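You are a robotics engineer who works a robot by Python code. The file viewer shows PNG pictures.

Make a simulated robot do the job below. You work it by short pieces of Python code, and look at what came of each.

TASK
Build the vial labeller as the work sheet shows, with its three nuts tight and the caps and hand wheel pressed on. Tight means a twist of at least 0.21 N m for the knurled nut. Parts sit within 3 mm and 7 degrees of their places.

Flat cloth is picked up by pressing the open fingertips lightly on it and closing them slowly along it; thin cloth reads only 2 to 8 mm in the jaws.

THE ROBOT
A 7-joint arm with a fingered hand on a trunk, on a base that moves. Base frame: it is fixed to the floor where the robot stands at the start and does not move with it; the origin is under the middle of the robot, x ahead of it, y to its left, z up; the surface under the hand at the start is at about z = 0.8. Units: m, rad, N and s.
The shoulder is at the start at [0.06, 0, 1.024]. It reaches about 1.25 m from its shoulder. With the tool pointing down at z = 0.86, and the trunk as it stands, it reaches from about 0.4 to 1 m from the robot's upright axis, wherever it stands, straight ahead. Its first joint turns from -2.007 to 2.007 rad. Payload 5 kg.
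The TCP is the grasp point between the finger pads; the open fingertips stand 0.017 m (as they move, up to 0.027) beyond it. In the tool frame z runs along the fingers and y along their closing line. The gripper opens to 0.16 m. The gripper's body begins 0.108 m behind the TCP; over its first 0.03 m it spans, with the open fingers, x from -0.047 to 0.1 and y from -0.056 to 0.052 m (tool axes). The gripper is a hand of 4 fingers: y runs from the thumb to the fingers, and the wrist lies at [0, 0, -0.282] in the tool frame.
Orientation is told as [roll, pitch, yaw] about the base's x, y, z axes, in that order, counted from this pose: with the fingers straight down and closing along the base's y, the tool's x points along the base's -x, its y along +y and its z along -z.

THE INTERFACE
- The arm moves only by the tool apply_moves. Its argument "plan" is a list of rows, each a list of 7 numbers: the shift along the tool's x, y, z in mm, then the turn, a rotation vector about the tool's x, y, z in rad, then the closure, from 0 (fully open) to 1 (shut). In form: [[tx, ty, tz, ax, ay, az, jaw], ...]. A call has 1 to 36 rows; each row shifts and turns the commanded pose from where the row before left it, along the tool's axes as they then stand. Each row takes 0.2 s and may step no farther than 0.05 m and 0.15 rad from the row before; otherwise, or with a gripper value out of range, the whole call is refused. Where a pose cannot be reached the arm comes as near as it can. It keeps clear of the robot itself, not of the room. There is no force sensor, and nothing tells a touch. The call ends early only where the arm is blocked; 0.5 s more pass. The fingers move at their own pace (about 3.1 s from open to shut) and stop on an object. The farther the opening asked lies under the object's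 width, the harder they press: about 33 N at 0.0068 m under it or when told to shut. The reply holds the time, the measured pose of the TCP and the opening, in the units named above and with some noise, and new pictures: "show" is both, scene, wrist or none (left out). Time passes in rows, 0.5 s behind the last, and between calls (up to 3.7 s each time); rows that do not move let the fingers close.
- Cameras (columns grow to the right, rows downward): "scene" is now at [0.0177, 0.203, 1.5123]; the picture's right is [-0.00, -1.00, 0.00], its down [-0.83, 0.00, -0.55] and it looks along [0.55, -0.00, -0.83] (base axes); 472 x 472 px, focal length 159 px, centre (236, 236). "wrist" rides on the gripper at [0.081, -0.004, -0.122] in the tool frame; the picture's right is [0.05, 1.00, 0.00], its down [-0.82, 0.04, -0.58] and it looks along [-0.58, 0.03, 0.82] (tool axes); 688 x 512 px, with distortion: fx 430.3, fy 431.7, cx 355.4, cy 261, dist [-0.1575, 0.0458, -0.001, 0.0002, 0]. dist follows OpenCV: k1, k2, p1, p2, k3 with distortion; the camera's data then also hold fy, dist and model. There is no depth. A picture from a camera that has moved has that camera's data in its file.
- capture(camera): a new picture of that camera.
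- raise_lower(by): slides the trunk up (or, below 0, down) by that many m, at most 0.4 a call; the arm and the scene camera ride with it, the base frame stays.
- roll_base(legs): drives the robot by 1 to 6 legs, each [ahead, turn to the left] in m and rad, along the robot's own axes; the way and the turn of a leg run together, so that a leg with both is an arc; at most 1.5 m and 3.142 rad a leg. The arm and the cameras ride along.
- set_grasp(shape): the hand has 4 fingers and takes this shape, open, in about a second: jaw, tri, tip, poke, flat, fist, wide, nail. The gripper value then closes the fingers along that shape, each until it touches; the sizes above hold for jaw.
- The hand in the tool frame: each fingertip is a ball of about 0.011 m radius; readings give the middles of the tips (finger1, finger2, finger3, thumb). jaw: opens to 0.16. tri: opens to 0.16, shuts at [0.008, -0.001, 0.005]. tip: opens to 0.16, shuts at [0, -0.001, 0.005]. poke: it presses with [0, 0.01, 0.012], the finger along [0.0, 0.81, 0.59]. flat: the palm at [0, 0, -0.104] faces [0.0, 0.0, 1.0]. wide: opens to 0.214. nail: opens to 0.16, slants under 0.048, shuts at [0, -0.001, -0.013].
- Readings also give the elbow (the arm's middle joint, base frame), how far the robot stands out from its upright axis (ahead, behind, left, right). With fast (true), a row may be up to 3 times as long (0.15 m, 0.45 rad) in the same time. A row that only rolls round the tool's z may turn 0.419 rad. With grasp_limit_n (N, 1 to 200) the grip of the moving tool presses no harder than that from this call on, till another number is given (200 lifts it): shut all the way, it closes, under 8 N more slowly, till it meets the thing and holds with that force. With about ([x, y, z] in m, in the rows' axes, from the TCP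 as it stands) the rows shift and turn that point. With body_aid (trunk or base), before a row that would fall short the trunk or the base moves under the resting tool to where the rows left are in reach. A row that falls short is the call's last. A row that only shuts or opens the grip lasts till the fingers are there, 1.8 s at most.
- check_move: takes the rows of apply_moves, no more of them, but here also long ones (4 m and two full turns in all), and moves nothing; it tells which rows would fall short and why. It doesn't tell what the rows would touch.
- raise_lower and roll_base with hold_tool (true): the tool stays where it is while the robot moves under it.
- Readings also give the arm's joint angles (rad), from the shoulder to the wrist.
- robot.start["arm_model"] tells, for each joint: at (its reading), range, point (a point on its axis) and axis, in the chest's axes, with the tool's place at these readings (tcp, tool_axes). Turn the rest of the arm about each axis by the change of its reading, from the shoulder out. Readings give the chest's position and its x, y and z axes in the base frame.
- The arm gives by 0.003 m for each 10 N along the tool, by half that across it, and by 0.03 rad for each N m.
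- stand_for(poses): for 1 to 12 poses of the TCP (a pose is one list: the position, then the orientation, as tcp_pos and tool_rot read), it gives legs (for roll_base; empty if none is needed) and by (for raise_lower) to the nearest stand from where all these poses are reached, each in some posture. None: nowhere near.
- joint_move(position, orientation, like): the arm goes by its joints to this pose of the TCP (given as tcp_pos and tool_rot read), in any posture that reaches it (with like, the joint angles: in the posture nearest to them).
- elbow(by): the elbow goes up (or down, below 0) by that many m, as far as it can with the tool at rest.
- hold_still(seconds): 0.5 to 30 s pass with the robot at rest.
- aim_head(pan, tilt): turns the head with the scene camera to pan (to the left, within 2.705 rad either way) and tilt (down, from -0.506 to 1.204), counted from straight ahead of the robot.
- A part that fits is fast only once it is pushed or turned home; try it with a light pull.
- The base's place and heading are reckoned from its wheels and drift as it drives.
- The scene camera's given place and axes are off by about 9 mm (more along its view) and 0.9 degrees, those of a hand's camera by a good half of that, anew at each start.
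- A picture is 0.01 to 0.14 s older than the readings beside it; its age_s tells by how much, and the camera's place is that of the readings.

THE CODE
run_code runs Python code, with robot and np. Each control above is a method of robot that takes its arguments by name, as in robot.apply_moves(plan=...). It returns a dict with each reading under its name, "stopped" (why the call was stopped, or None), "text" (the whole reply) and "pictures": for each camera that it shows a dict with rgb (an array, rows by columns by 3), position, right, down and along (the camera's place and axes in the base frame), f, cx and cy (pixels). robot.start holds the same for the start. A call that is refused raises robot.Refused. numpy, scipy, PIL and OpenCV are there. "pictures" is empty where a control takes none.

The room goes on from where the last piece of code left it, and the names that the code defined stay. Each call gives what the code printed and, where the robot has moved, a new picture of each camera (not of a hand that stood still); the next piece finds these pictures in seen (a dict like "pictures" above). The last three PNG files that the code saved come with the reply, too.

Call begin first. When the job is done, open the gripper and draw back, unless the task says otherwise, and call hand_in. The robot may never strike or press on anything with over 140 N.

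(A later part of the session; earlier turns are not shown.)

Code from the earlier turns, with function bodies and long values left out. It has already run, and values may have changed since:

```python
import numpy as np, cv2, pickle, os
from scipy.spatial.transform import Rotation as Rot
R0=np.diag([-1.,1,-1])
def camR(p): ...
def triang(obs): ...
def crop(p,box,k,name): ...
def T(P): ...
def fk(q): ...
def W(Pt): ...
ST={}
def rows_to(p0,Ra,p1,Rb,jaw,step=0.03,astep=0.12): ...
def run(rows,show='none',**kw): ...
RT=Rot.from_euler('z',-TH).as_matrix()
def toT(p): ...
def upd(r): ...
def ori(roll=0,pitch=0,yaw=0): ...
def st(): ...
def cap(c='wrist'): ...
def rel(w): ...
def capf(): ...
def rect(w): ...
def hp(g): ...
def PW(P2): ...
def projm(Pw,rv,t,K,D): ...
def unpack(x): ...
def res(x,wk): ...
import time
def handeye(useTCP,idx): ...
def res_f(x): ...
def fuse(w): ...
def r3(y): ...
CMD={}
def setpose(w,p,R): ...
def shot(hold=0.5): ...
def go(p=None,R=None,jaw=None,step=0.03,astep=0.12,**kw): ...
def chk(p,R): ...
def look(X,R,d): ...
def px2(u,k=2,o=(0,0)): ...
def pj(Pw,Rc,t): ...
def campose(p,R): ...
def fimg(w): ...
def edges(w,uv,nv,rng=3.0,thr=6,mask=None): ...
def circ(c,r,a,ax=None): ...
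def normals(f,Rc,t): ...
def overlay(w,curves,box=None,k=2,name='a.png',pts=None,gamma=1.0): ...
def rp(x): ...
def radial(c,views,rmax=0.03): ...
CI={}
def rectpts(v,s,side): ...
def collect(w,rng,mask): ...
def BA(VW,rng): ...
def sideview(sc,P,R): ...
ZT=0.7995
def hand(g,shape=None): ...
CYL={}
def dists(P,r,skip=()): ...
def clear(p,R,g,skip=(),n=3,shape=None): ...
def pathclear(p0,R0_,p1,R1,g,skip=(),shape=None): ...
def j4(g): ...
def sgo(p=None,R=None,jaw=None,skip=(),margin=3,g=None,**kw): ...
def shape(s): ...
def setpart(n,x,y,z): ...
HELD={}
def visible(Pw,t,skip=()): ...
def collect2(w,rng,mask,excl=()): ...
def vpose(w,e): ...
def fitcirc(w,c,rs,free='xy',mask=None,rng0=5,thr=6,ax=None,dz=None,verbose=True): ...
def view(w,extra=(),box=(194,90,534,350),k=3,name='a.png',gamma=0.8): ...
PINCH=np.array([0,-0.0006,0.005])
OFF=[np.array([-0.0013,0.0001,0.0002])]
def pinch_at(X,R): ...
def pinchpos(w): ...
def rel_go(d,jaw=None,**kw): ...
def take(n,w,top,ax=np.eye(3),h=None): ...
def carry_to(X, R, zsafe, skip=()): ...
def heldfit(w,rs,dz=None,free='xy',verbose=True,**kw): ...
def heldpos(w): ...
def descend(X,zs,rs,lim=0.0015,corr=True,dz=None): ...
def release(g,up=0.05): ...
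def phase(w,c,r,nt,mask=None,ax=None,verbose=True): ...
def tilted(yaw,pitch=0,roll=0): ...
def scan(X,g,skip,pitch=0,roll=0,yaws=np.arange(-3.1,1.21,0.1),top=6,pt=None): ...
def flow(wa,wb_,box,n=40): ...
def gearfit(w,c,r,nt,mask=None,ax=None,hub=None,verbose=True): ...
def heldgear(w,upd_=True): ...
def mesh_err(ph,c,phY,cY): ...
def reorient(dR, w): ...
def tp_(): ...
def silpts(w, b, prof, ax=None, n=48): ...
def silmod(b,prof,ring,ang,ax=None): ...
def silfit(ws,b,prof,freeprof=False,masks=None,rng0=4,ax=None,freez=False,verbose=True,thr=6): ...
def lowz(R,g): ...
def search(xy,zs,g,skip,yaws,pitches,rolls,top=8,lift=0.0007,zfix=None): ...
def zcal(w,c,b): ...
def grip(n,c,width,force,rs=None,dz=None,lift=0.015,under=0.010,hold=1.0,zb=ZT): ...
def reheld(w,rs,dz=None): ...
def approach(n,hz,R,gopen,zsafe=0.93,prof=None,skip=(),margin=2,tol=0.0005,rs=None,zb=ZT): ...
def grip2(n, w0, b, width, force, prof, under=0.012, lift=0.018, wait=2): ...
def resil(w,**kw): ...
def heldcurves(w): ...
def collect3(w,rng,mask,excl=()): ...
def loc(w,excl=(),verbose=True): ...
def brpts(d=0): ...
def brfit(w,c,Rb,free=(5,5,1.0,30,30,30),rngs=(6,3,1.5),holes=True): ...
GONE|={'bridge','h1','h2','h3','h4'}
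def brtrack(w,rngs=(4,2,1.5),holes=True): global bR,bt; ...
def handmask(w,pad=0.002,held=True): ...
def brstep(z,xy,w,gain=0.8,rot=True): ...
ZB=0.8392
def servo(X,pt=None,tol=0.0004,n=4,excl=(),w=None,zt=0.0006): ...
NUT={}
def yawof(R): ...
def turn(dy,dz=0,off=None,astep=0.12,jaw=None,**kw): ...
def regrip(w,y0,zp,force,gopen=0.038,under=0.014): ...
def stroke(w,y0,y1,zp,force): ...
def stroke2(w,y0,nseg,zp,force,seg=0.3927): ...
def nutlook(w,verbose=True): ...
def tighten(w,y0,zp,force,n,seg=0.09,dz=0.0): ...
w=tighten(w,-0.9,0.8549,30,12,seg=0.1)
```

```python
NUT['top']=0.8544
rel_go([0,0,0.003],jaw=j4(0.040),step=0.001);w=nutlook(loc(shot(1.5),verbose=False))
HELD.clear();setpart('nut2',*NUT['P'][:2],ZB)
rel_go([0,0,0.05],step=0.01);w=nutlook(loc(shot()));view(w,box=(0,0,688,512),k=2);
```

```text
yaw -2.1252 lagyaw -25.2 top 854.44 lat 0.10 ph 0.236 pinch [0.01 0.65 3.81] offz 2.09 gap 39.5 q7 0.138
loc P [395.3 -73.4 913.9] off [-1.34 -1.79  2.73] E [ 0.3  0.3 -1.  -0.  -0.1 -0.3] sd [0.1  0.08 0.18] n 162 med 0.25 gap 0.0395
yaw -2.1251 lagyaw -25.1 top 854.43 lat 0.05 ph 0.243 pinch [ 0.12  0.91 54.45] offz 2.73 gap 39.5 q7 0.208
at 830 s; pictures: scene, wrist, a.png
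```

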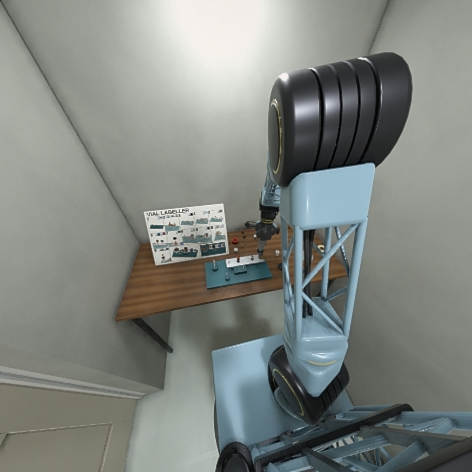

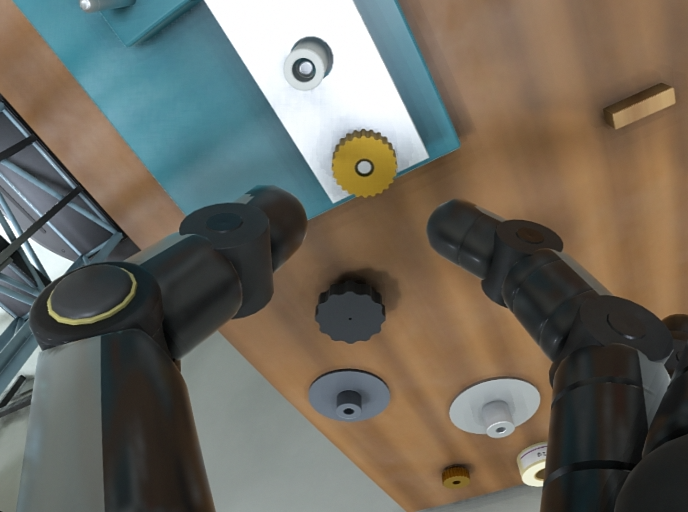

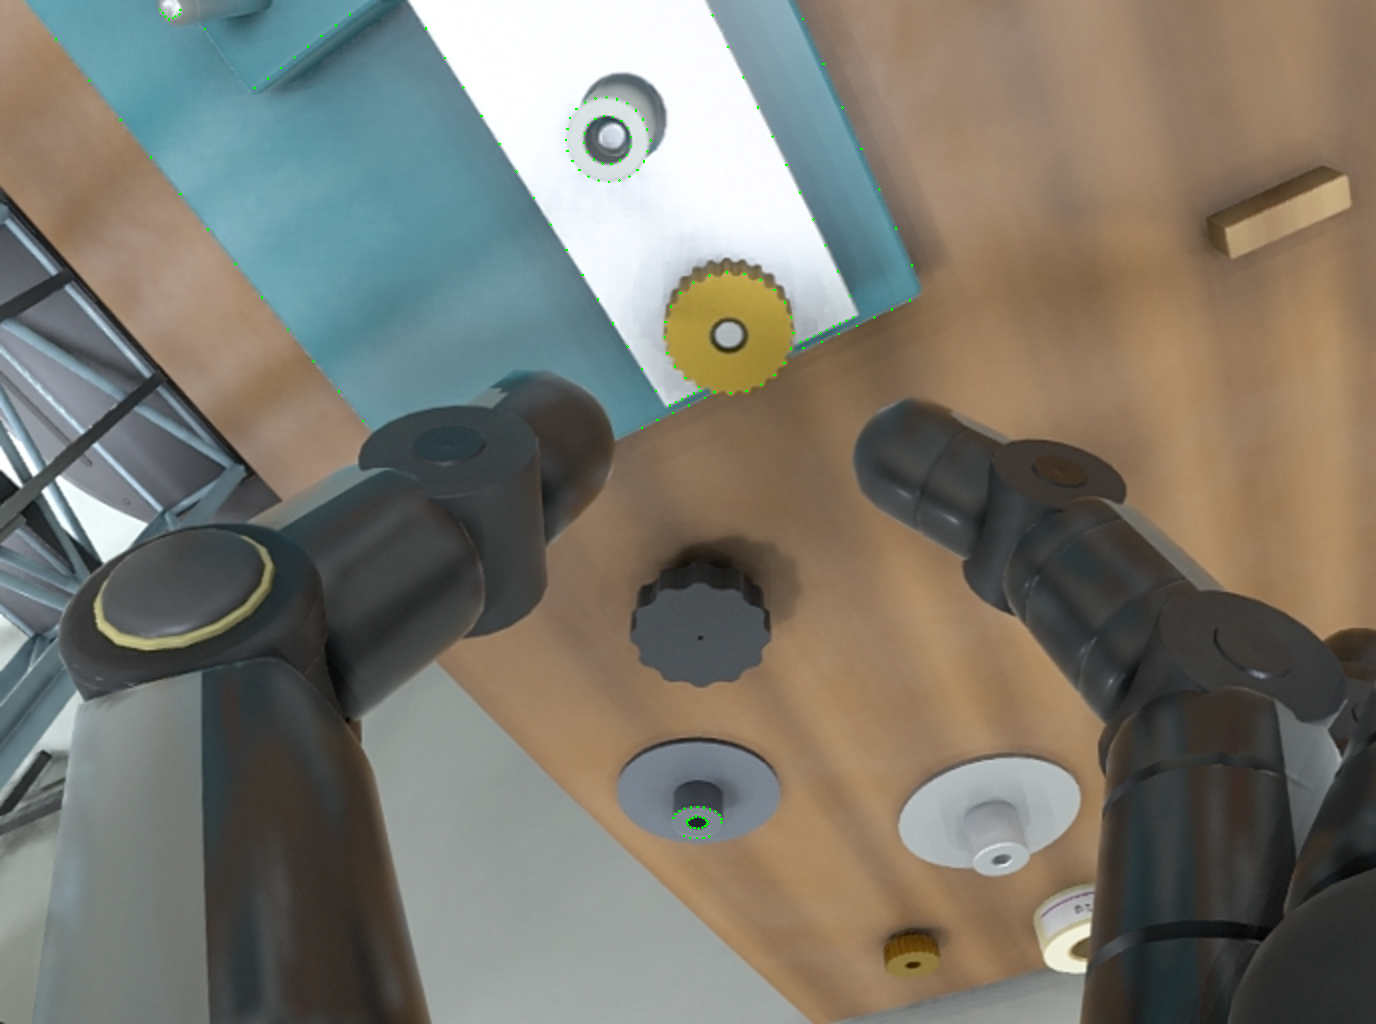

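```python
def resync(w):
    CMD['p']=w['P'].copy();CMD['R']=w['Rt'].copy();OFF[0]=np.zeros(3)
resync(w)
R=tilted(0.0);sgo([0.36,-0.25,0.93],tilted(-0.8));CI['nut3'][3]=0.0043
w,c=approach('nut3',ZT+0.0148,R,0.040);view(w,name='b.png');print(ST['r']['elbow'],RT@np.array(ST['r']['elbow']))
w=grip('nut3',c,0.030,12,under=0.014)
```

```text
loc P [ 307.3 -446.2  839.9] off [-1.3   1.19  0.39] E [-0.2  0.2 -0.1  0.2  0.1 -0.1] sd [0.31 0.17 0.29] n 34 med 0.14 gap 0.0395
circ [ 308.3  -448.19  814.71] d [-0.29 -0.2   0.  ] tilt [ 0. -0.] D [8.67] n 48 med 0.09
circ [ 308.37 -448.35  814.71] d [ 0.07 -0.16  0.  ] tilt [ 0. -0.] D [8.65] n 48 med 0.06
 err [-0.71  0.89 -2.18] off [-0.5  0.1  0.6] sd [0.35 0.17 0.28]
circ [ 308.37 -448.31  814.71] d [-0.    0.05  0.  ] tilt [ 0. -0.] D [8.65] n 48 med 0.06
 err [ 0.2   0.77 -0.09] off [-0.9 -0.4  0.7] sd [0.36 0.18 0.29]
circ [ 308.53 -448.31  814.71] d [ 0.16 -0.    0.  ] tilt [ 0. -0.] D [8.63] n 48 med 0.07
 err [-0.09 -0.1   0.18] off [-0.6 -0.2  0.5] sd [0.36 0.19 0.29]
[0.2158, -0.0162, 1.4223] [ 0.1527 -0.1534  1.4223]
loc P [ 308.7 -447.6  819. ] off [-0.55 -0.18  0.32] E [-0.1  0.1 -0.1  0.  -0.   0. ] sd [0.37 0.2  0.29] n 24 med 0.12 gap 0.0271
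tips [[30.2, 94.5, 3.8], [0.2, 21.8, 5.1], [-29.7, 98.1, 3.8], [-0.1, -25.1, 2.9]]
circ [ 308.97 -447.93  814.71] d [0.44 0.38 0.  ] tilt [ 0. -0.] D [8.66] n 48 med 0.06
held bottom in tool [-0.4  -0.24 19.45]
loc P [ 309.  -447.7  833.5] off [-0.23 -0.3  -0.09] E [-0.1 -0.2  0.   0.  -0.  -0.1] sd [0.35 0.18 0.3 ] n 24 med 0.12 gap 0.0271
circ [ 309.3  -448.04  829.3 ] d [0.01 0.01 0.  ] tilt [ 0. -0.] D [8.65] n 48 med 0.06
at 844 s; pictures: scene, wrist, b.png, a.png
```

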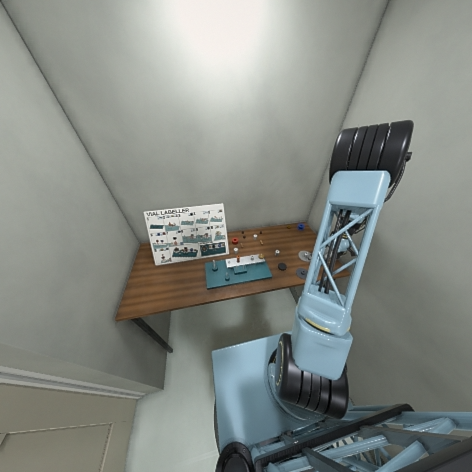

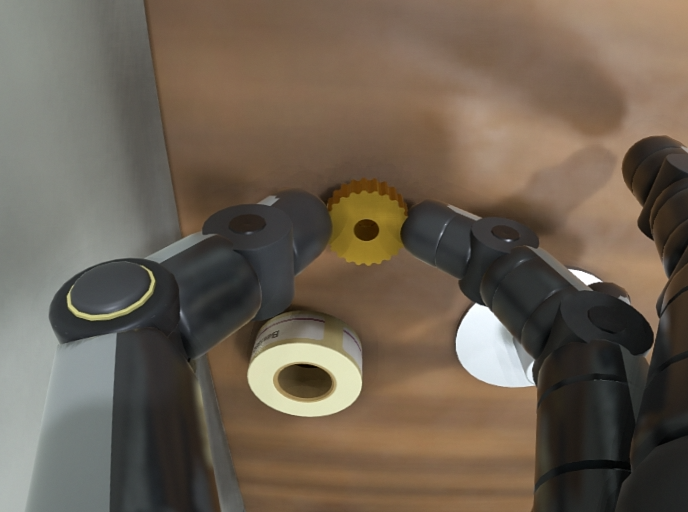

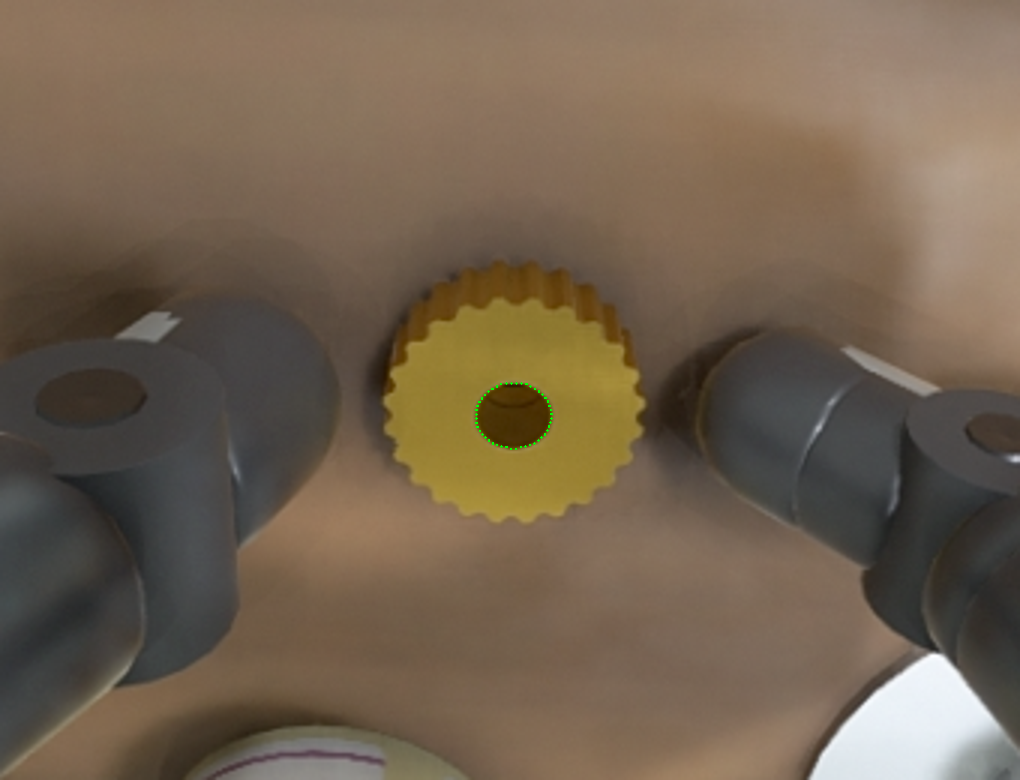

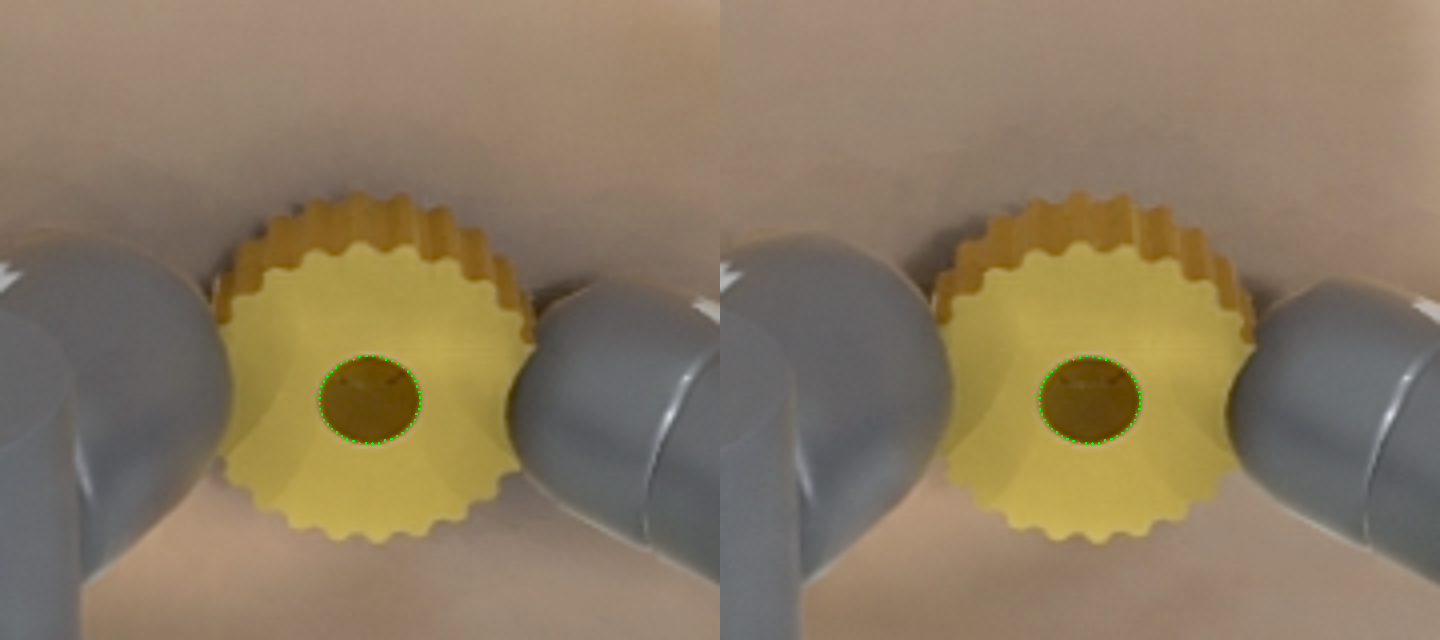

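```python
P_=CI['sL'];R=tilted(1.0)
sgo(CMD['p']+[0,0,0.11],step=0.02);sgo([0.33,-0.1,0.95],tilted(0.3))
carry_to([P_[0],P_[1],P_[2]+0.005],R,0.92,skip=('sL',))
for yw in (1.5,1.6,1.7): print(yw,chk(CMD['p'],tilted(yw))[:90],clear(np.r_[P_[:2],0.855]-tilted(yw)@PINCH,tilted(yw),0.039,('sL','bridge','sp2','block'),2))
for yw in (0.6,0.65,0.7): print(yw,clear(np.r_[P_[:2],0.855]-tilted(yw)@PINCH,tilted(yw),0.039,('sL','bridge','sp2','block'),2))
w=loc(shot());reheld(w,[0.0043]);print(w['q'])
w=servo([P_[0],P_[1],P_[2]+0.0015],HELD['t'],w=w,tol=0.0005,n=3)
w=descend(P_,P_[2]-np.array([0.0005,0.003,0.006,0.009,0.0105,0.012,0.0135]),[0.0043],lim=0.0011);view(w,box=(0,0,688,512),k=2);
```

```text
1.5 every row is in reach [(15.7, 'gL', 'spare'), (18.7, 'gM', 'finger2')]
1.6 every row is in reach [(13.6, 'gM', 'finger2'), (15.4, 'gL', 'spare')]
1.7 every row is in reach [(8.4, 'gM', 'finger2'), (18.1, 'gL', 'spare')]
0.6 [(6.2, 'org', 'thumb2'), (10.3, 'sp', 'spare')]
0.65 [(8.4, 'org', 'thumb2'), (12.5, 'sp', 'spare')]
0.7 [(10.5, 'org', 'thumb2'), (15.2, 'sp', 'spare')]
loc P [395.1 106.4 877.3] off [-0.31  0.79 -0.9 ] E [ 0.3 -0.6 -0.4  0.1  0.   0.3] sd [0.07 0.08 0.13] n 162 med 0.27 gap 0.0271
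circ [395.56 106.58 873.01] d [0.03 0.09 0.  ] tilt [-0.  0.] D [8.64] n 48 med 0.07
[-0.271  0.307 -0.077  2.145  0.042  0.693 -2.402]
 servo err [ 0.32 -0.96 -2.6 ]
 servo err [ 0.64 -0.01 -0.44]
 servo err [-0.14 -0.01 -0.2 ]
 z 853.2 bottom [ -0.12   0.13 853.38] lag 0.18 slip [-0.  0.  0.] gap 0.0271
 z 850.7 bottom [ -0.43   0.31 850.9 ] lag 0.39 slip [-0.  0.  0.] gap 0.0271
 z 847.7 bottom [ -0.16   0.29 847.72] lag 0.41 slip [0.01 0.   0.  ] gap 0.0271
 z 844.7 bottom [ -0.21  -0.28 844.09] lag -0.2 slip [-0.25  0.05  0.  ] gap 0.0268
 z 843.2 bottom [ -0.1   -0.18 843.92] lag 0.52 slip [-0.23  0.12  0.  ] gap 0.0269
 z 841.7 bottom [  0.04  -0.16 843.27] lag 2.09 slip [-0.5   0.32  0.  ] gap 0.0271
RESISTANCE
at 863 s; pictures: scene, wrist, a.png
```

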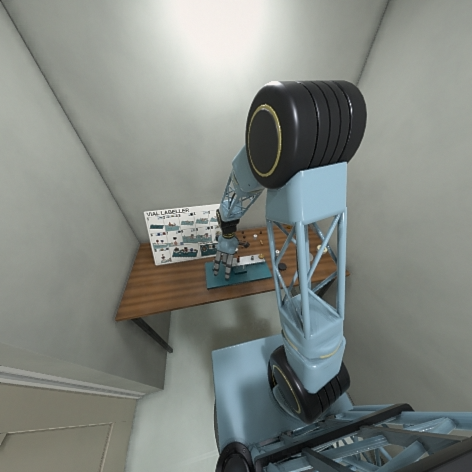

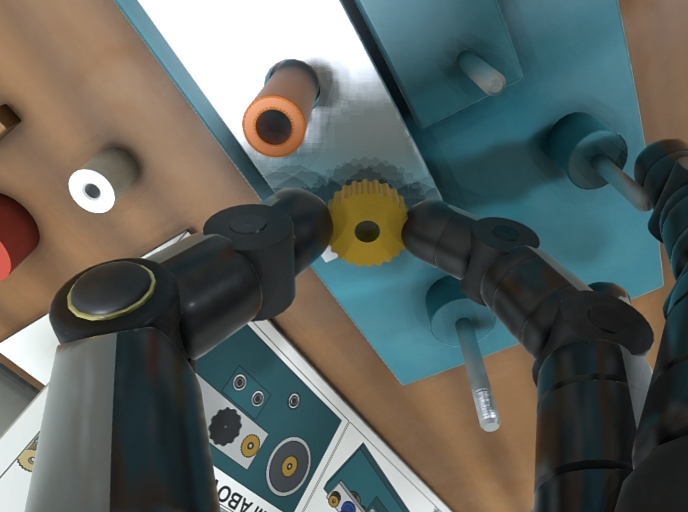

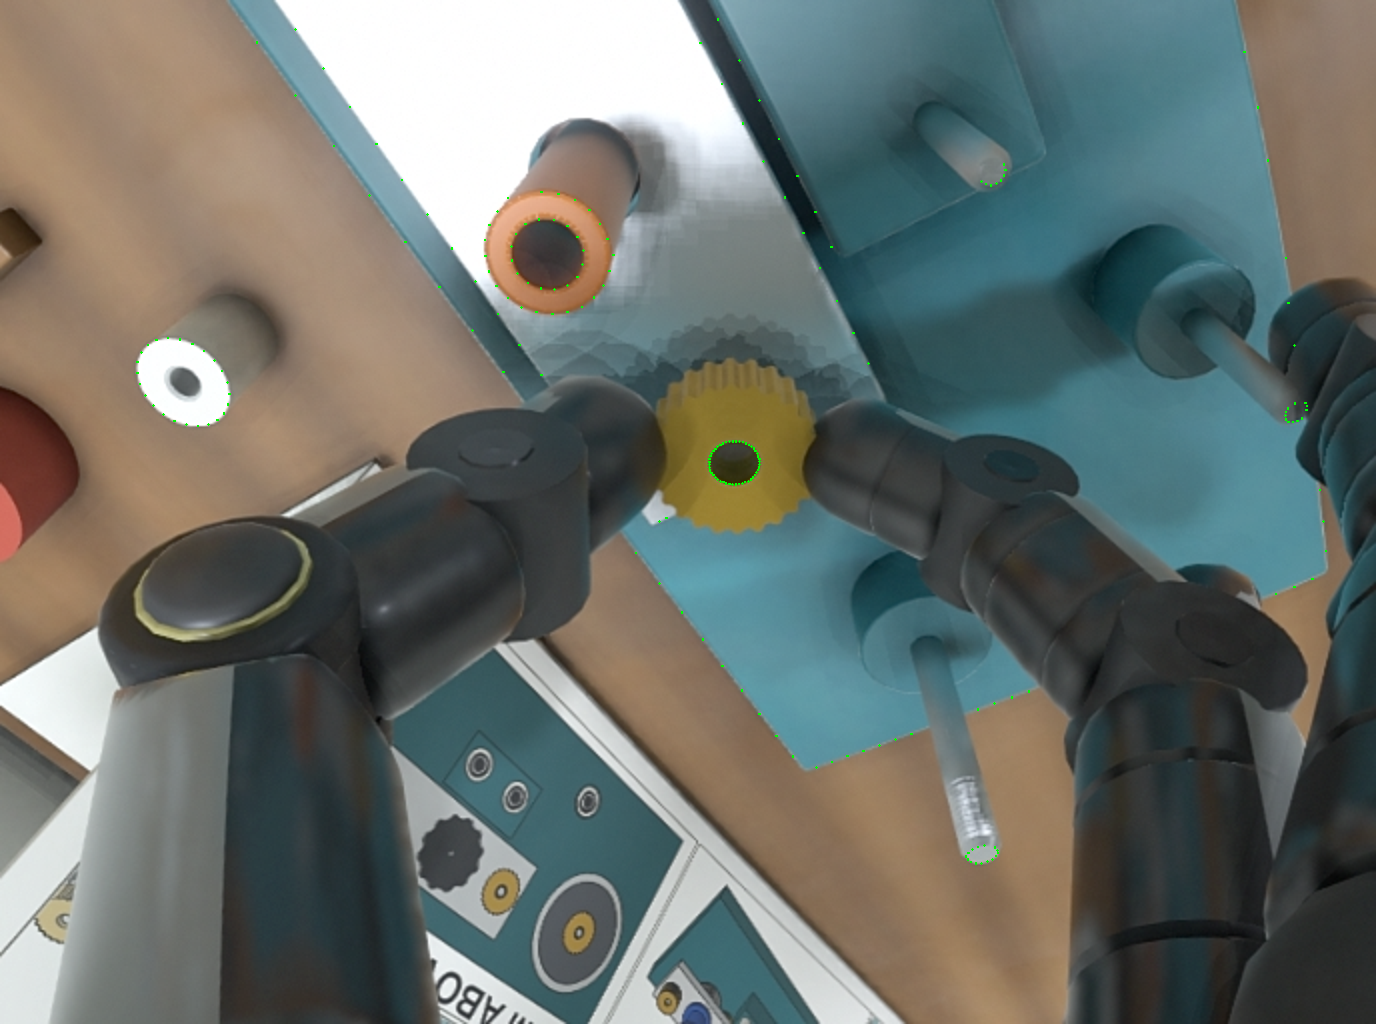

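```python
NUT.update(P=CI['sL'][:3].copy(),top=0.859);GONE.add('sL');nutlook(w)
turn(0.58,0,w['off']);w=nutlook(loc(shot(),verbose=False))
turn(-0.92,0,w['off']);w=nutlook(loc(shot(),verbose=False))
HELD.update(t=np.array([0,0,0.018]),R=R0.copy())
def stroke(w,y0,y1,zp,force):
    wa=regrip(w,y0,zp,force);t0_=NUT['top']
    turn(y1-y0,0,wa['off']);w=nutlook(loc(shot(),verbose=False),False)
    w['slip']=(w['rel']-wa['rel']+0.5)%1-0.5;print(f"top {t0_*1000:.2f}->{NUT['top']*1000:.2f} slip {w['slip']:.2f} gap {w['gap']*1000:.1f} lag open {wa['open']['lag']:.0f} end {w['lag']:.0f} offz {wa['open']['off'][2]*1000:.1f} {w['off'][2]*1000:.1f} pinch {((pinchpos(w)-NUT['P'])*1000).round(1)} q7 {wa['q'][6]}");return w
t0=time.time()
for k in range(6): w=stroke(w,1.58,0.66,0.8555,14)
print(time.time()-t0);view(w);
```

```text
yaw 1.0034 lagyaw 3.4 top 858.87 lat 0.01 ph 0.266 pinch [ 0.17 -0.85 -1.15] offz 1.22 gap 27.1 q7 -2.412
yaw 1.5720 lagyaw -8.0 top 859.02 lat 0.05 ph 0.456 pinch [ 0.95 -0.88 -2.66] offz -0.14 gap 27.1 q7 -2.911
yaw 0.6630 lagyaw 3.0 top 858.89 lat 0.14 ph 0.138 pinch [-0.18 -1.04 -2.47] offz -0.08 gap 27.0 q7 -2.108
top 858.85->858.67 slip 0.28 gap 23.7 lag open 4 end 7 offz -1.0 -1.4 pinch [-0.2  0.   2.1] q7 -2.909
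top 858.75->858.65 slip 0.10 gap 24.1 lag open -1 end 1 offz -1.7 -1.9 pinch [0.6 0.1 1.6] q7 -2.906
top 858.40->858.31 slip -0.03 gap 23.9 lag open 2 end 0 offz -1.0 -1.2 pinch [ 0.7 -0.1  1.9] q7 -2.915
top 858.28->858.14 slip -0.22 gap 25.8 lag open 1 end -2 offz -1.4 -1.9 pinch [ 0.5 -0.6  1.2] q7 -2.916
top 858.12->858.06 slip 0.34 gap 26.2 lag open 3 end -0 offz -0.6 -1.4 pinch [-0.4 -0.1  1.2] q7 -2.922
top 857.94->857.81 slip 0.11 gap 26.6 lag open 1 end -1 offz -1.3 -1.6 pinch [ 0.1 -0.1  1.1] q7 -2.918
194.71277952194214
at 934 s; pictures: scene, wrist, a.png
```

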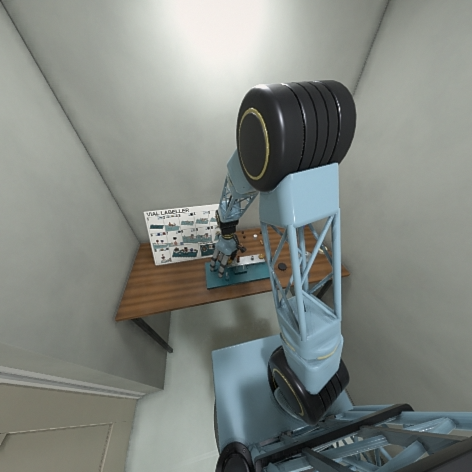

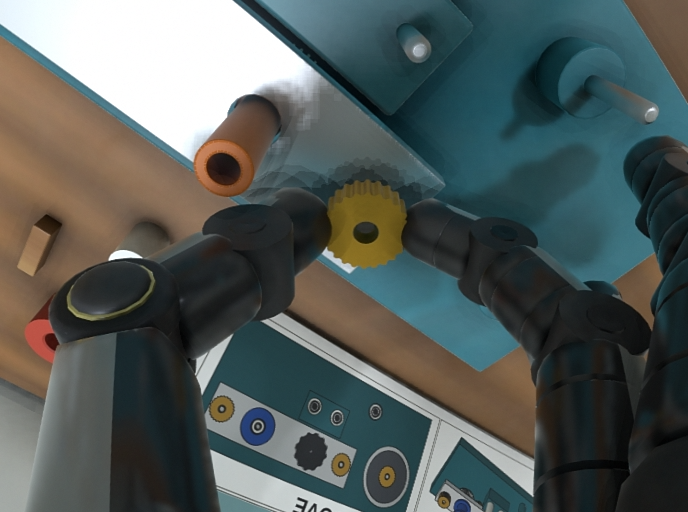

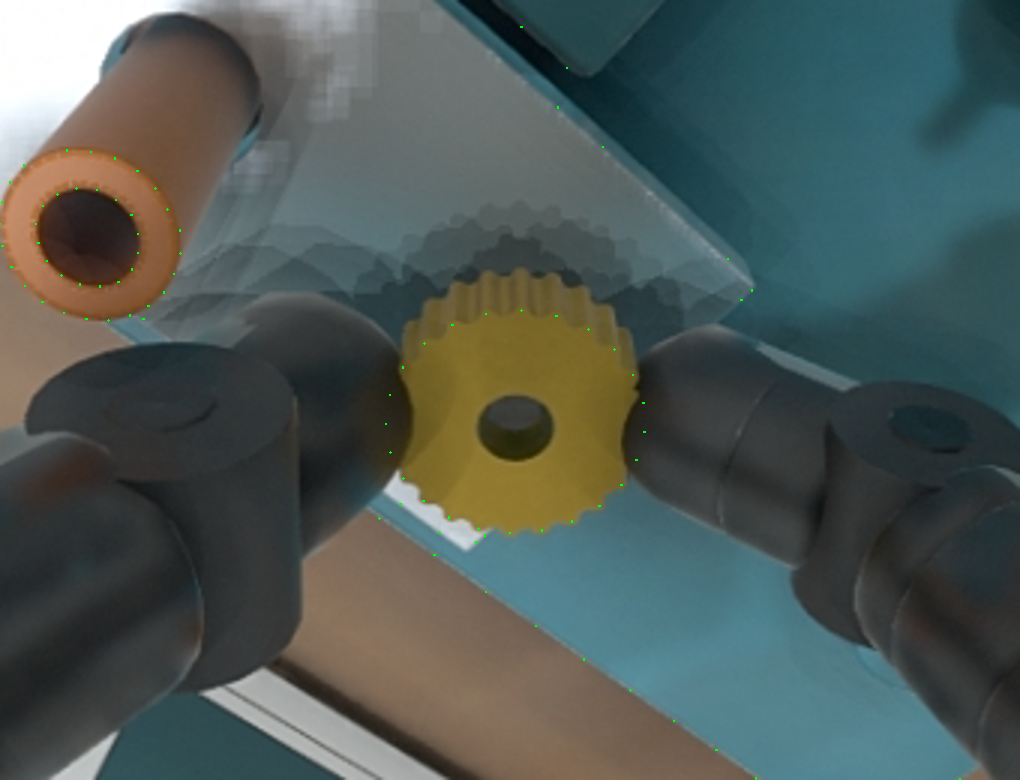

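```python
for k in range(8): w=stroke(w,1.58,0.66,0.8553,14)
```

```text
top 857.79->857.58 slip 0.00 gap 25.9 lag open 1 end 2 offz -1.3 -1.7 pinch [ 0.1 -0.2  1. ] q7 -2.906
top 857.73->857.41 slip 0.08 gap 25.8 lag open -3 end -2 offz -1.0 -1.4 pinch [ 0.5 -0.1  1.3] q7 -2.902
top 857.45->857.34 slip 0.22 gap 25.0 lag open 2 end -0 offz -1.4 -1.3 pinch [-0.  -0.4  1.2] q7 -2.913
top 857.27->857.04 slip -0.00 gap 24.0 lag open -0 end 1 offz -1.2 -1.7 pinch [ 0.3 -0.3  0.5] q7 -2.913
top 857.12->856.91 slip -0.02 gap 26.2 lag open -6 end 4 offz -1.3 -1.7 pinch [-0.1  0.3  0.8] q7 -2.904
top 856.62->856.85 slip 0.46 gap 27.9 lag open -2 end -1 offz -1.2 -1.5 pinch [-0.5 -0.2  1. ] q7 -2.913
top 856.64->856.52 slip 0.03 gap 23.6 lag open 0 end -1 offz -0.8 -1.3 pinch [-0.5 -0.4  1.6] q7 -2.916
top 856.61->856.36 slip -0.01 gap 24.0 lag open -1 end -2 offz -1.2 -1.3 pinch [ 0.1 -0.3  1. ] q7 -2.908
at 1020 s; pictures: scene, wrist
```

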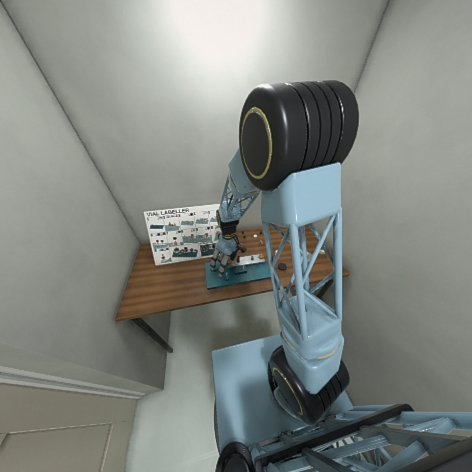

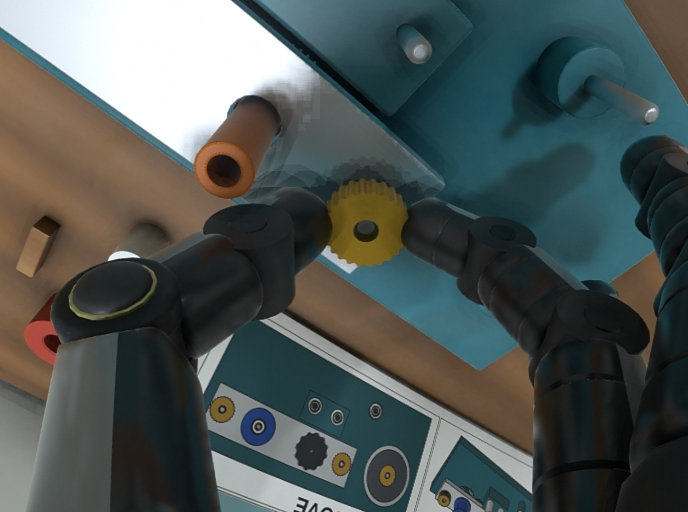

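```python
for k in range(9):
    w=stroke(w,1.58,0.66,0.8552,14)
    if NUT['top']<0.8547: break
view(w);
```

```text
top 856.35->856.26 slip 0.22 gap 26.1 lag open -4 end -3 offz -1.0 -0.9 pinch [ 0.2 -0.   1.9] q7 -2.908
top 856.05->855.90 slip 0.14 gap 24.7 lag open -3 end 4 offz -0.9 -1.3 pinch [0.4 0.1 1.5] q7 -2.908
top 855.79->855.81 slip -0.01 gap 24.5 lag open -0 end -3 offz -0.7 -0.9 pinch [ 0.2 -0.3  1.3] q7 -2.92
top 855.87->855.71 slip -0.05 gap 24.5 lag open -3 end 2 offz -1.0 -1.3 pinch [ 0.1 -0.3  1.1] q7 -2.906
top 855.67->855.31 slip 0.47 gap 23.6 lag open 0 end -3 offz -1.0 -1.2 pinch [ 0.4 -0.7  1.1] q7 -2.904
top 855.48->855.31 slip 0.04 gap 22.7 lag open -2 end -1 offz -1.3 -1.3 pinch [-0.5 -0.8  1.9] q7 -2.911
top 855.17->855.09 slip -0.11 gap 23.4 lag open -3 end -3 offz -0.5 -0.8 pinch [ 0.3 -0.2  1.4] q7 -2.909
top 855.05->854.94 slip -0.00 gap 23.8 lag open -2 end -6 offz -0.5 -1.0 pinch [-0.1 -1.1  1.2] q7 -2.916
top 854.88->854.55 slip 0.16 gap 23.6 lag open -2 end -5 offz -0.6 -1.2 pinch [ 0.3 -0.1  1. ] q7 -2.906
at 1120 s; pictures: scene, wrist, a.png
```

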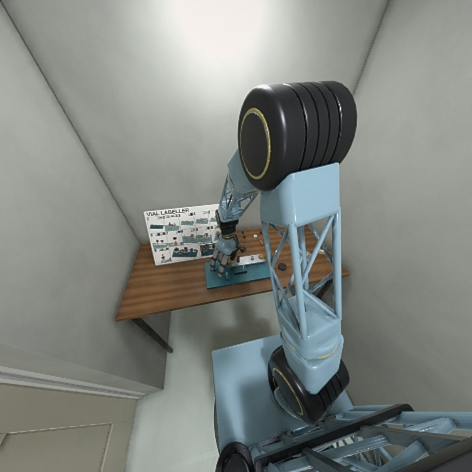

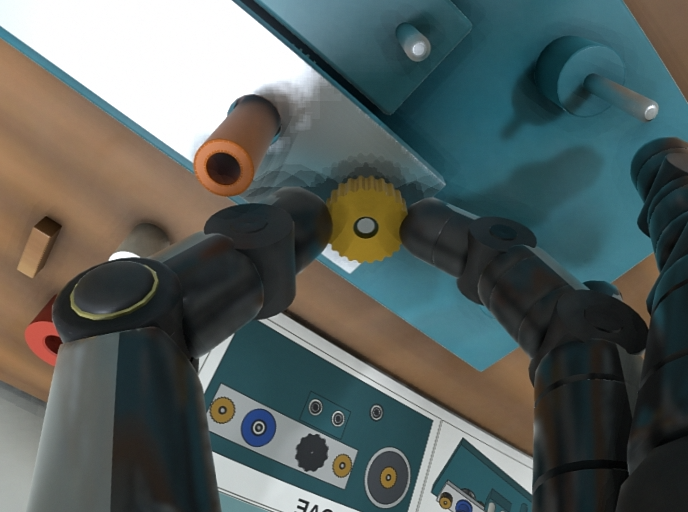

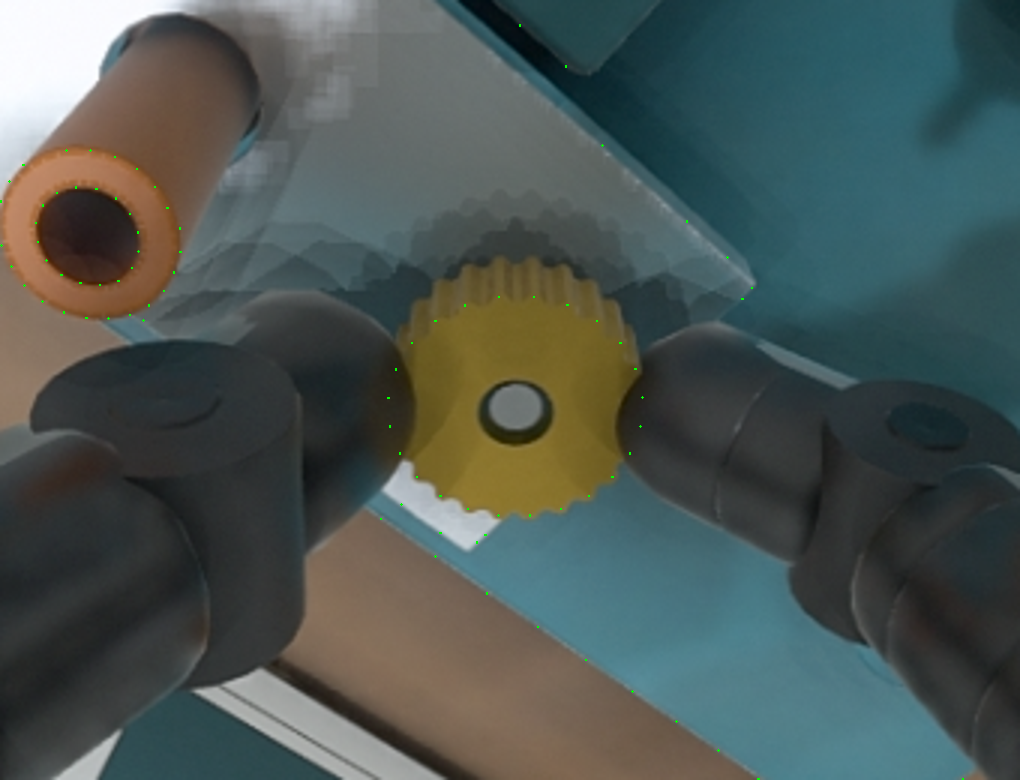

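```python
def tighten(w,y0,zp,force,n,seg=0.1,want=12):
    wa=regrip(w,y0,zp,force,under=0.022);w=nutlook(loc(shot(0.5),verbose=False));tot=0;l0=w['lag'];z0=w['off'][2];print('open lag',round(wa['open']['lag'],1),'open ph',round((wa['open']['ph']*24/2/np.pi)%1,3));lags=[]
    for i in range(n):
        turn(-seg,0,wa['off']);w1=nutlook(loc(shot(0),verbose=False));d=((w1['ph']-w['ph'])*24/2/np.pi+0.7)%1-0.7;tot+=d*2*np.pi/24;w=w1;lags.append(w['lag']-l0)
        if w['off'][2]-z0>0.0015 or np.hypot(*(pinchpos(w)-NUT['P'])[:2])>0.0025: print('climbing');break
        if len(lags)>1 and min(lags[-2:])>want: print('lag reached');break
    print('nut turned',round(tot,3),'of',round(-seg*(i+1),2))
    go(jaw=j4(0.039));w2=nutlook(loc(shot(1.2),verbose=False));print('SPRING-BACK mrad',round(w['lag']-w2['lag'],1));return w2
w=tighten(w,1.58,0.8546,30,9)
```

```text
yaw 1.5766 lagyaw -3.4 top 854.65 lat 0.10 ph 0.229 pinch [ 0.05  0.17 -1.23] offz -1.72 gap 23.2 q7 -2.911
open lag -2.5 open ph 0.215
yaw 1.4790 lagyaw -1.0 top 854.74 lat 0.02 ph 0.847 pinch [ 0.37 -0.03 -1.15] offz -1.55 gap 23.1 q7 -2.82
yaw 1.3772 lagyaw -2.8 top 854.72 lat 0.01 ph 0.476 pinch [ 0.4  -0.12 -0.98] offz -1.39 gap 23.1 q7 -2.728
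yaw 1.2777 lagyaw -2.3 top 854.63 lat 0.10 ph 0.096 pinch [ 0.38 -0.07 -0.99] offz -1.50 gap 23.1 q7 -2.635
yaw 1.1743 lagyaw -5.7 top 854.62 lat 0.05 ph 0.691 pinch [ 0.45 -0.08 -1.  ] offz -1.52 gap 23.1 q7 -2.543
yaw 1.0807 lagyaw 0.7 top 854.44 lat 0.02 ph 0.342 pinch [ 0.36 -0.21 -0.6 ] offz -1.30 gap 23.1 q7 -2.459
yaw 0.9891 lagyaw 9.1 top 854.70 lat 0.01 ph 0.993 pinch [ 0.16 -0.49 -0.59] offz -1.04 gap 23.4 q7 -2.393
yaw 0.8769 lagyaw -3.1 top 854.59 lat 0.19 ph 0.562 pinch [ 0.43 -0.08 -0.83] offz -1.37 gap 23.4 q7 -2.297
yaw 0.7817 lagyaw 1.7 top 854.60 lat 0.13 ph 0.197 pinch [ 0.37 -0.3  -0.74] offz -1.28 gap 23.4 q7 -2.206
yaw 0.6789 lagyaw -1.1 top 854.62 lat 0.11 ph 0.801 pinch [ 0.33 -0.24 -0.72] offz -1.25 gap 23.4 q7 -2.114
nut turned -0.897 of -0.9
yaw 0.6795 lagyaw -0.5 top 854.57 lat 0.11 ph 0.801 pinch [ 0.57 -0.05 -0.07] offz -0.65 gap 41.0 q7 -2.112
SPRING-BACK mrad -0.6
at 1138 s; pictures: scene, wrist
```

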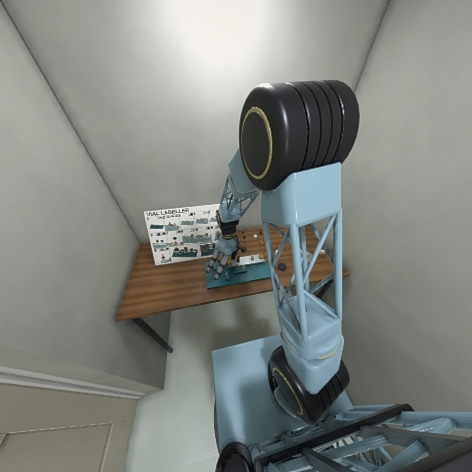

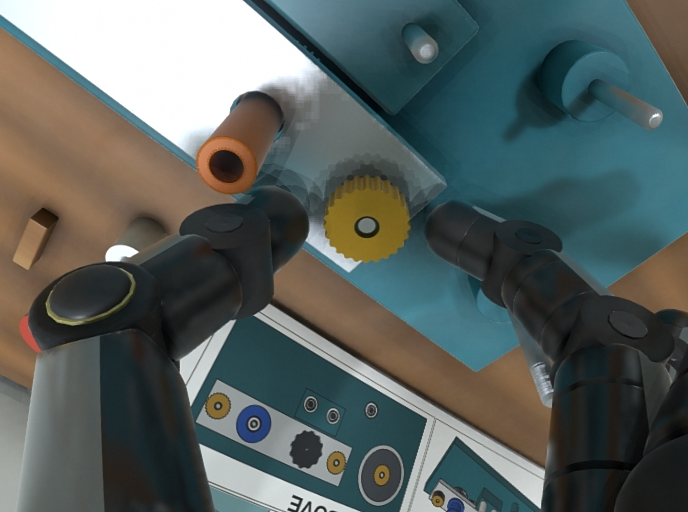

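```python
w=tighten(w,1.58,0.8548,30,9)
```

```text
yaw 1.5798 lagyaw -0.2 top 854.60 lat 0.04 ph 0.614 pinch [ 0.03  0.29 -0.42] offz -1.79 gap 24.4 q7 -2.911
open lag -2.2 open ph 0.804
yaw 1.4786 lagyaw -1.4 top 854.61 lat 0.10 ph 0.209 pinch [ 0.24  0.23 -0.1 ] offz -1.46 gap 24.7 q7 -2.819
yaw 1.3802 lagyaw 0.2 top 854.54 lat 0.04 ph 0.833 pinch [ 0.31  0.26 -0.21] offz -1.64 gap 24.7 q7 -2.73
yaw 1.2815 lagyaw 1.5 top 854.34 lat 0.01 ph 0.456 pinch [ 0.35  0.28 -0.03] offz -1.67 gap 24.7 q7 -2.639
yaw 1.1748 lagyaw -5.2 top 854.44 lat 0.01 ph 0.043 pinch [ 0.38  0.24 -0.12] offz -1.66 gap 24.7 q7 -2.543
yaw 1.0813 lagyaw 1.3 top 854.32 lat 0.04 ph 0.689 pinch [ 0.37  0.12 -0.14] offz -1.80 gap 24.7 q7 -2.459
yaw 0.9918 lagyaw 11.8 top 854.31 lat 0.03 ph 0.255 pinch [-0.24 -0.35  0.43] offz -1.23 gap 24.3 q7 -2.381
yaw 0.8786 lagyaw -1.4 top 854.24 lat 0.13 ph 0.831 pinch [-0.13  0.02  0.19] offz -1.54 gap 24.3 q7 -2.297
yaw 0.7800 lagyaw -0.0 top 854.54 lat 0.18 ph 0.460 pinch [0.03 0.07 0.17] offz -1.26 gap 24.2 q7 -2.206
yaw 0.6780 lagyaw -2.0 top 854.53 lat 0.26 ph 0.059 pinch [0.09 0.18 0.09] offz -1.35 gap 24.2 q7 -2.114
nut turned -0.931 of -0.9
yaw 0.6794 lagyaw -0.6 top 854.42 lat 0.19 ph 0.048 pinch [0.37 1.02 0.1 ] offz -1.45 gap 40.4 q7 -2.115
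SPRING-BACK mrad -1.4
at 1156 s; pictures: scene, wrist
```

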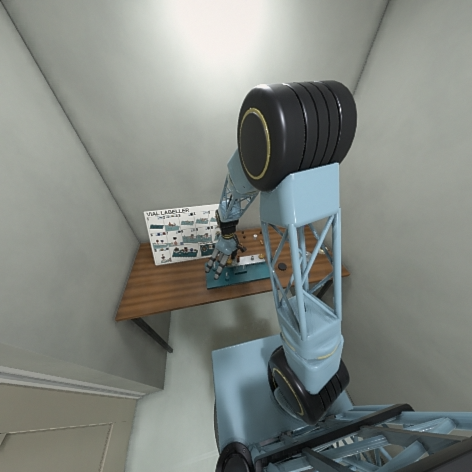

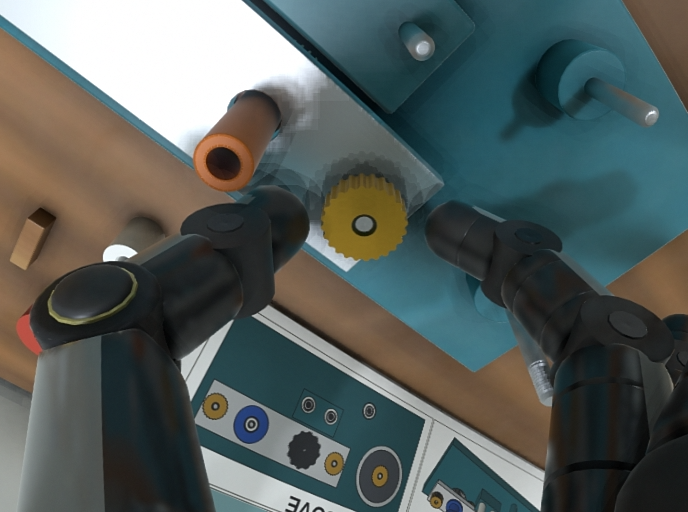

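```python
print(SPARE);SPARE[0]='both'
for yw in np.r_[np.arange(0.55,1.8,0.07),np.arange(-2.7,-2.0,0.1),np.arange(-1.0,-0.5,0.1)]:
    print(round(yw,2),clear(np.r_[P_[:2],0.8548]-tilted(yw)@PINCH,tilted(yw),0.026,('sL','bridge','sp2','block'),2))
fitcirc(w,CI['gL'][:3],[0.0017],rng0=1.5);print(w['tips'])
```

```text
['up']
0.55 [(-4.0, 'sp', 'spareD'), (4.0, 'org', 'thumb2')]
0.62 [(0.2, 'sp', 'spareD'), (6.8, 'org', 'thumb2')]
0.69 [(5.3, 'sp', 'spareD'), (9.6, 'org', 'thumb2')]
0.76 [(6.1, 'gL', 'spareD'), (8.0, 'bossG', 'spareD')]
0.83 [(0.6, 'gL', 'spareD'), (5.1, 'bossG', 'spareD')]
0.9 [(-3.9, 'gL', 'spareD'), (3.9, 'bossG', 'spareD')]
0.97 [(-5.8, 'gL', 'spareD'), (3.8, 'bossG', 'spareD')]
1.04 [(-3.5, 'gL', 'spareD'), (3.9, 'bossG', 'spareD')]
1.11 [(1.2, 'gL', 'spareD'), (4.8, 'bossG', 'spareD')]
1.18 [(6.8, 'gL', 'spareD'), (7.4, 'bossG', 'spareD')]
1.25 [(11.4, 'bossG', 'spareD'), (12.8, 'gL', 'spareD')]
1.32 [(10.7, 'bossG', 'spareD'), (11.9, 'gL', 'spareD')]
1.39 [(5.9, 'gL', 'spareD'), (6.9, 'bossG', 'spareD')]
1.46 [(0.4, 'gL', 'spareD'), (4.6, 'bossG', 'spareD')]
1.53 [(-4.1, 'gL', 'spareD'), (3.8, 'bossG', 'spareD')]
1.6 [(-5.7, 'gL', 'spareD'), (3.8, 'bossG', 'spareD')]
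1.67 [(-3.4, 'gL', 'spareD'), (4.0, 'bossG', 'spareD')]
1.74 [(1.4, 'gL', 'spareD'), (5.5, 'bossG', 'spareD')]
-2.7 [(1.1, 'org', 'finger2'), (6.6, 'wht', 'spareM')]
-2.6 [(5.7, 'org', 'finger2'), (11.6, 'pO', 'finger2')]
-2.5 [(10.0, 'org', 'finger2'), (15.3, 'pO', 'finger')]
-2.4 [(13.2, 'org', 'fnail'), (16.8, 'wr1', 'spareD')]
-2.3 [(14.4, 'org', 'fnail'), (16.9, 'wr1', 'spareD')]
-2.2 [(15.4, 'sheet', 'spareD'), (16.0, 'org', 'fnail')]
-2.1 [(5.5, 'sheet', 'spareM'), (17.8, 'org', 'fnail')]
-2.0 [(-3.5, 'sheet', 'spareM'), (19.9, 'org', 'fnail')]
-1.0 [(-3.1, 'sheet', 'spare'), (4.1, 'gM', 'thumb2')]
-0.9 [(1.1, 'sheet', 'spare'), (5.2, 'gM', 'thumb2')]
-0.8 [(6.3, 'sheet', 'spare'), (7.3, 'gM', 'thumb2')]
-0.7 [(9.2, 'org', 'thumb2'), (10.2, 'gM', 'thumb2')]
-0.6 [(5.2, 'org', 'thumb2'), (13.6, 'gM', 'thumb2')]
circ [311.18 131.34 874.29] d [0.23 0.13 0.  ] tilt [ 0. -0.] D [3.72] n 48 med 0.13
[[ 0.0303  0.1236 -0.0154]
 [ 0.0005  0.0307  0.0062]
 [-0.0292  0.1255 -0.0157]
 [ 0.0004 -0.032   0.0041]]
at 1156 s; pictures: none, as the robot has not moved
```

```python
HELD.clear();setpart('nut3',*NUT['P'][:2],ZB)
sgo(CMD['p']+[0,0,0.085],skip=('nut3','bridge','sL','sp2','block','gL','sp'),margin=0,step=0.012)
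sgo(R=tilted(-0.8));sgo(R=tilted(-2.14))
w=loc(shot());sgo(CMD['p']+np.r_[NUT['P'][:2],0.870]-pinchpos(w),skip=('nut3',),step=0.012)
w=loc(shot());rel_go(np.r_[NUT['P'][:2],0.856]-pinchpos(w),step=0.005);w=nutlook(loc(shot()))
HELD.update(n='nut3',t=np.array([0,0,0.018]),R=R0.copy(),h=0.0152);CYL.pop('nut3')
CMD['R']=CMD['R']@Rot.from_rotvec([0,0,0]).as_matrix()
w=tighten(w,-2.13,0.8548,30,4,seg=0.105)
```

```text
loc P [395.7 106.5 944.6] off [ 1.39  0.48 -1.36] E [-0.6  0.2 -0.3 -0.2  1.   0.3] sd [0.11 0.09 0.15] n 291 med 0.29 gap 0.0404
loc P [395.9 105.1 875.4] off [ 0.93  0.17 -1.  ] E [ 0.2  0.8 -0.1  0.3  0.4  0.6] sd [0.08 0.08 0.13] n 266 med 0.36 gap 0.0404
loc P [397.5 106.1 861.5] off [ 2.02  0.86 -0.47] E [ 0.   0.5 -0.5  0.2 -0.2  0.5] sd [0.07 0.05 0.1 ] n 252 med 0.35 gap 0.0404
yaw -2.1419 lagyaw -1.9 top 854.58 lat 0.01 ph 0.048 pinch [1.07 0.7  1.94] offz -0.47 gap 40.4 q7 0.639
yaw -2.1344 lagyaw -4.4 top 854.60 lat 0.00 ph 0.045 pinch [ 0.63  0.46 -0.37] offz -1.47 gap 25.7 q7 0.63
open lag -4.0 open ph 0.047
yaw -2.2406 lagyaw -5.6 top 854.59 lat 0.06 ph 0.911 pinch [ 0.29  0.52 -0.56] offz -1.68 gap 24.6 q7 0.724
yaw -2.3438 lagyaw -3.8 top 854.33 lat 0.09 ph 0.625 pinch [ 0.13  0.31 -0.35] offz -1.73 gap 24.1 q7 0.813
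yaw -2.4446 lagyaw 0.4 top 854.49 lat 0.06 ph 0.282 pinch [ 0.01  0.13 -0.6 ] offz -1.83 gap 24.0 q7 0.915
yaw -2.5545 lagyaw -4.5 top 854.40 lat 0.07 ph 0.886 pinch [ 0.05  0.26 -0.39] offz -1.70 gap 24.0 q7 1.035
nut turned -0.303 of -0.42
yaw -2.5523 lagyaw -2.3 top 854.56 lat 0.11 ph 0.889 pinch [ 0.01 -0.19 -0.02] offz -1.17 gap 41.4 q7 1.033
SPRING-BACK mrad -2.3
at 1180 s; pictures: scene, wrist
```

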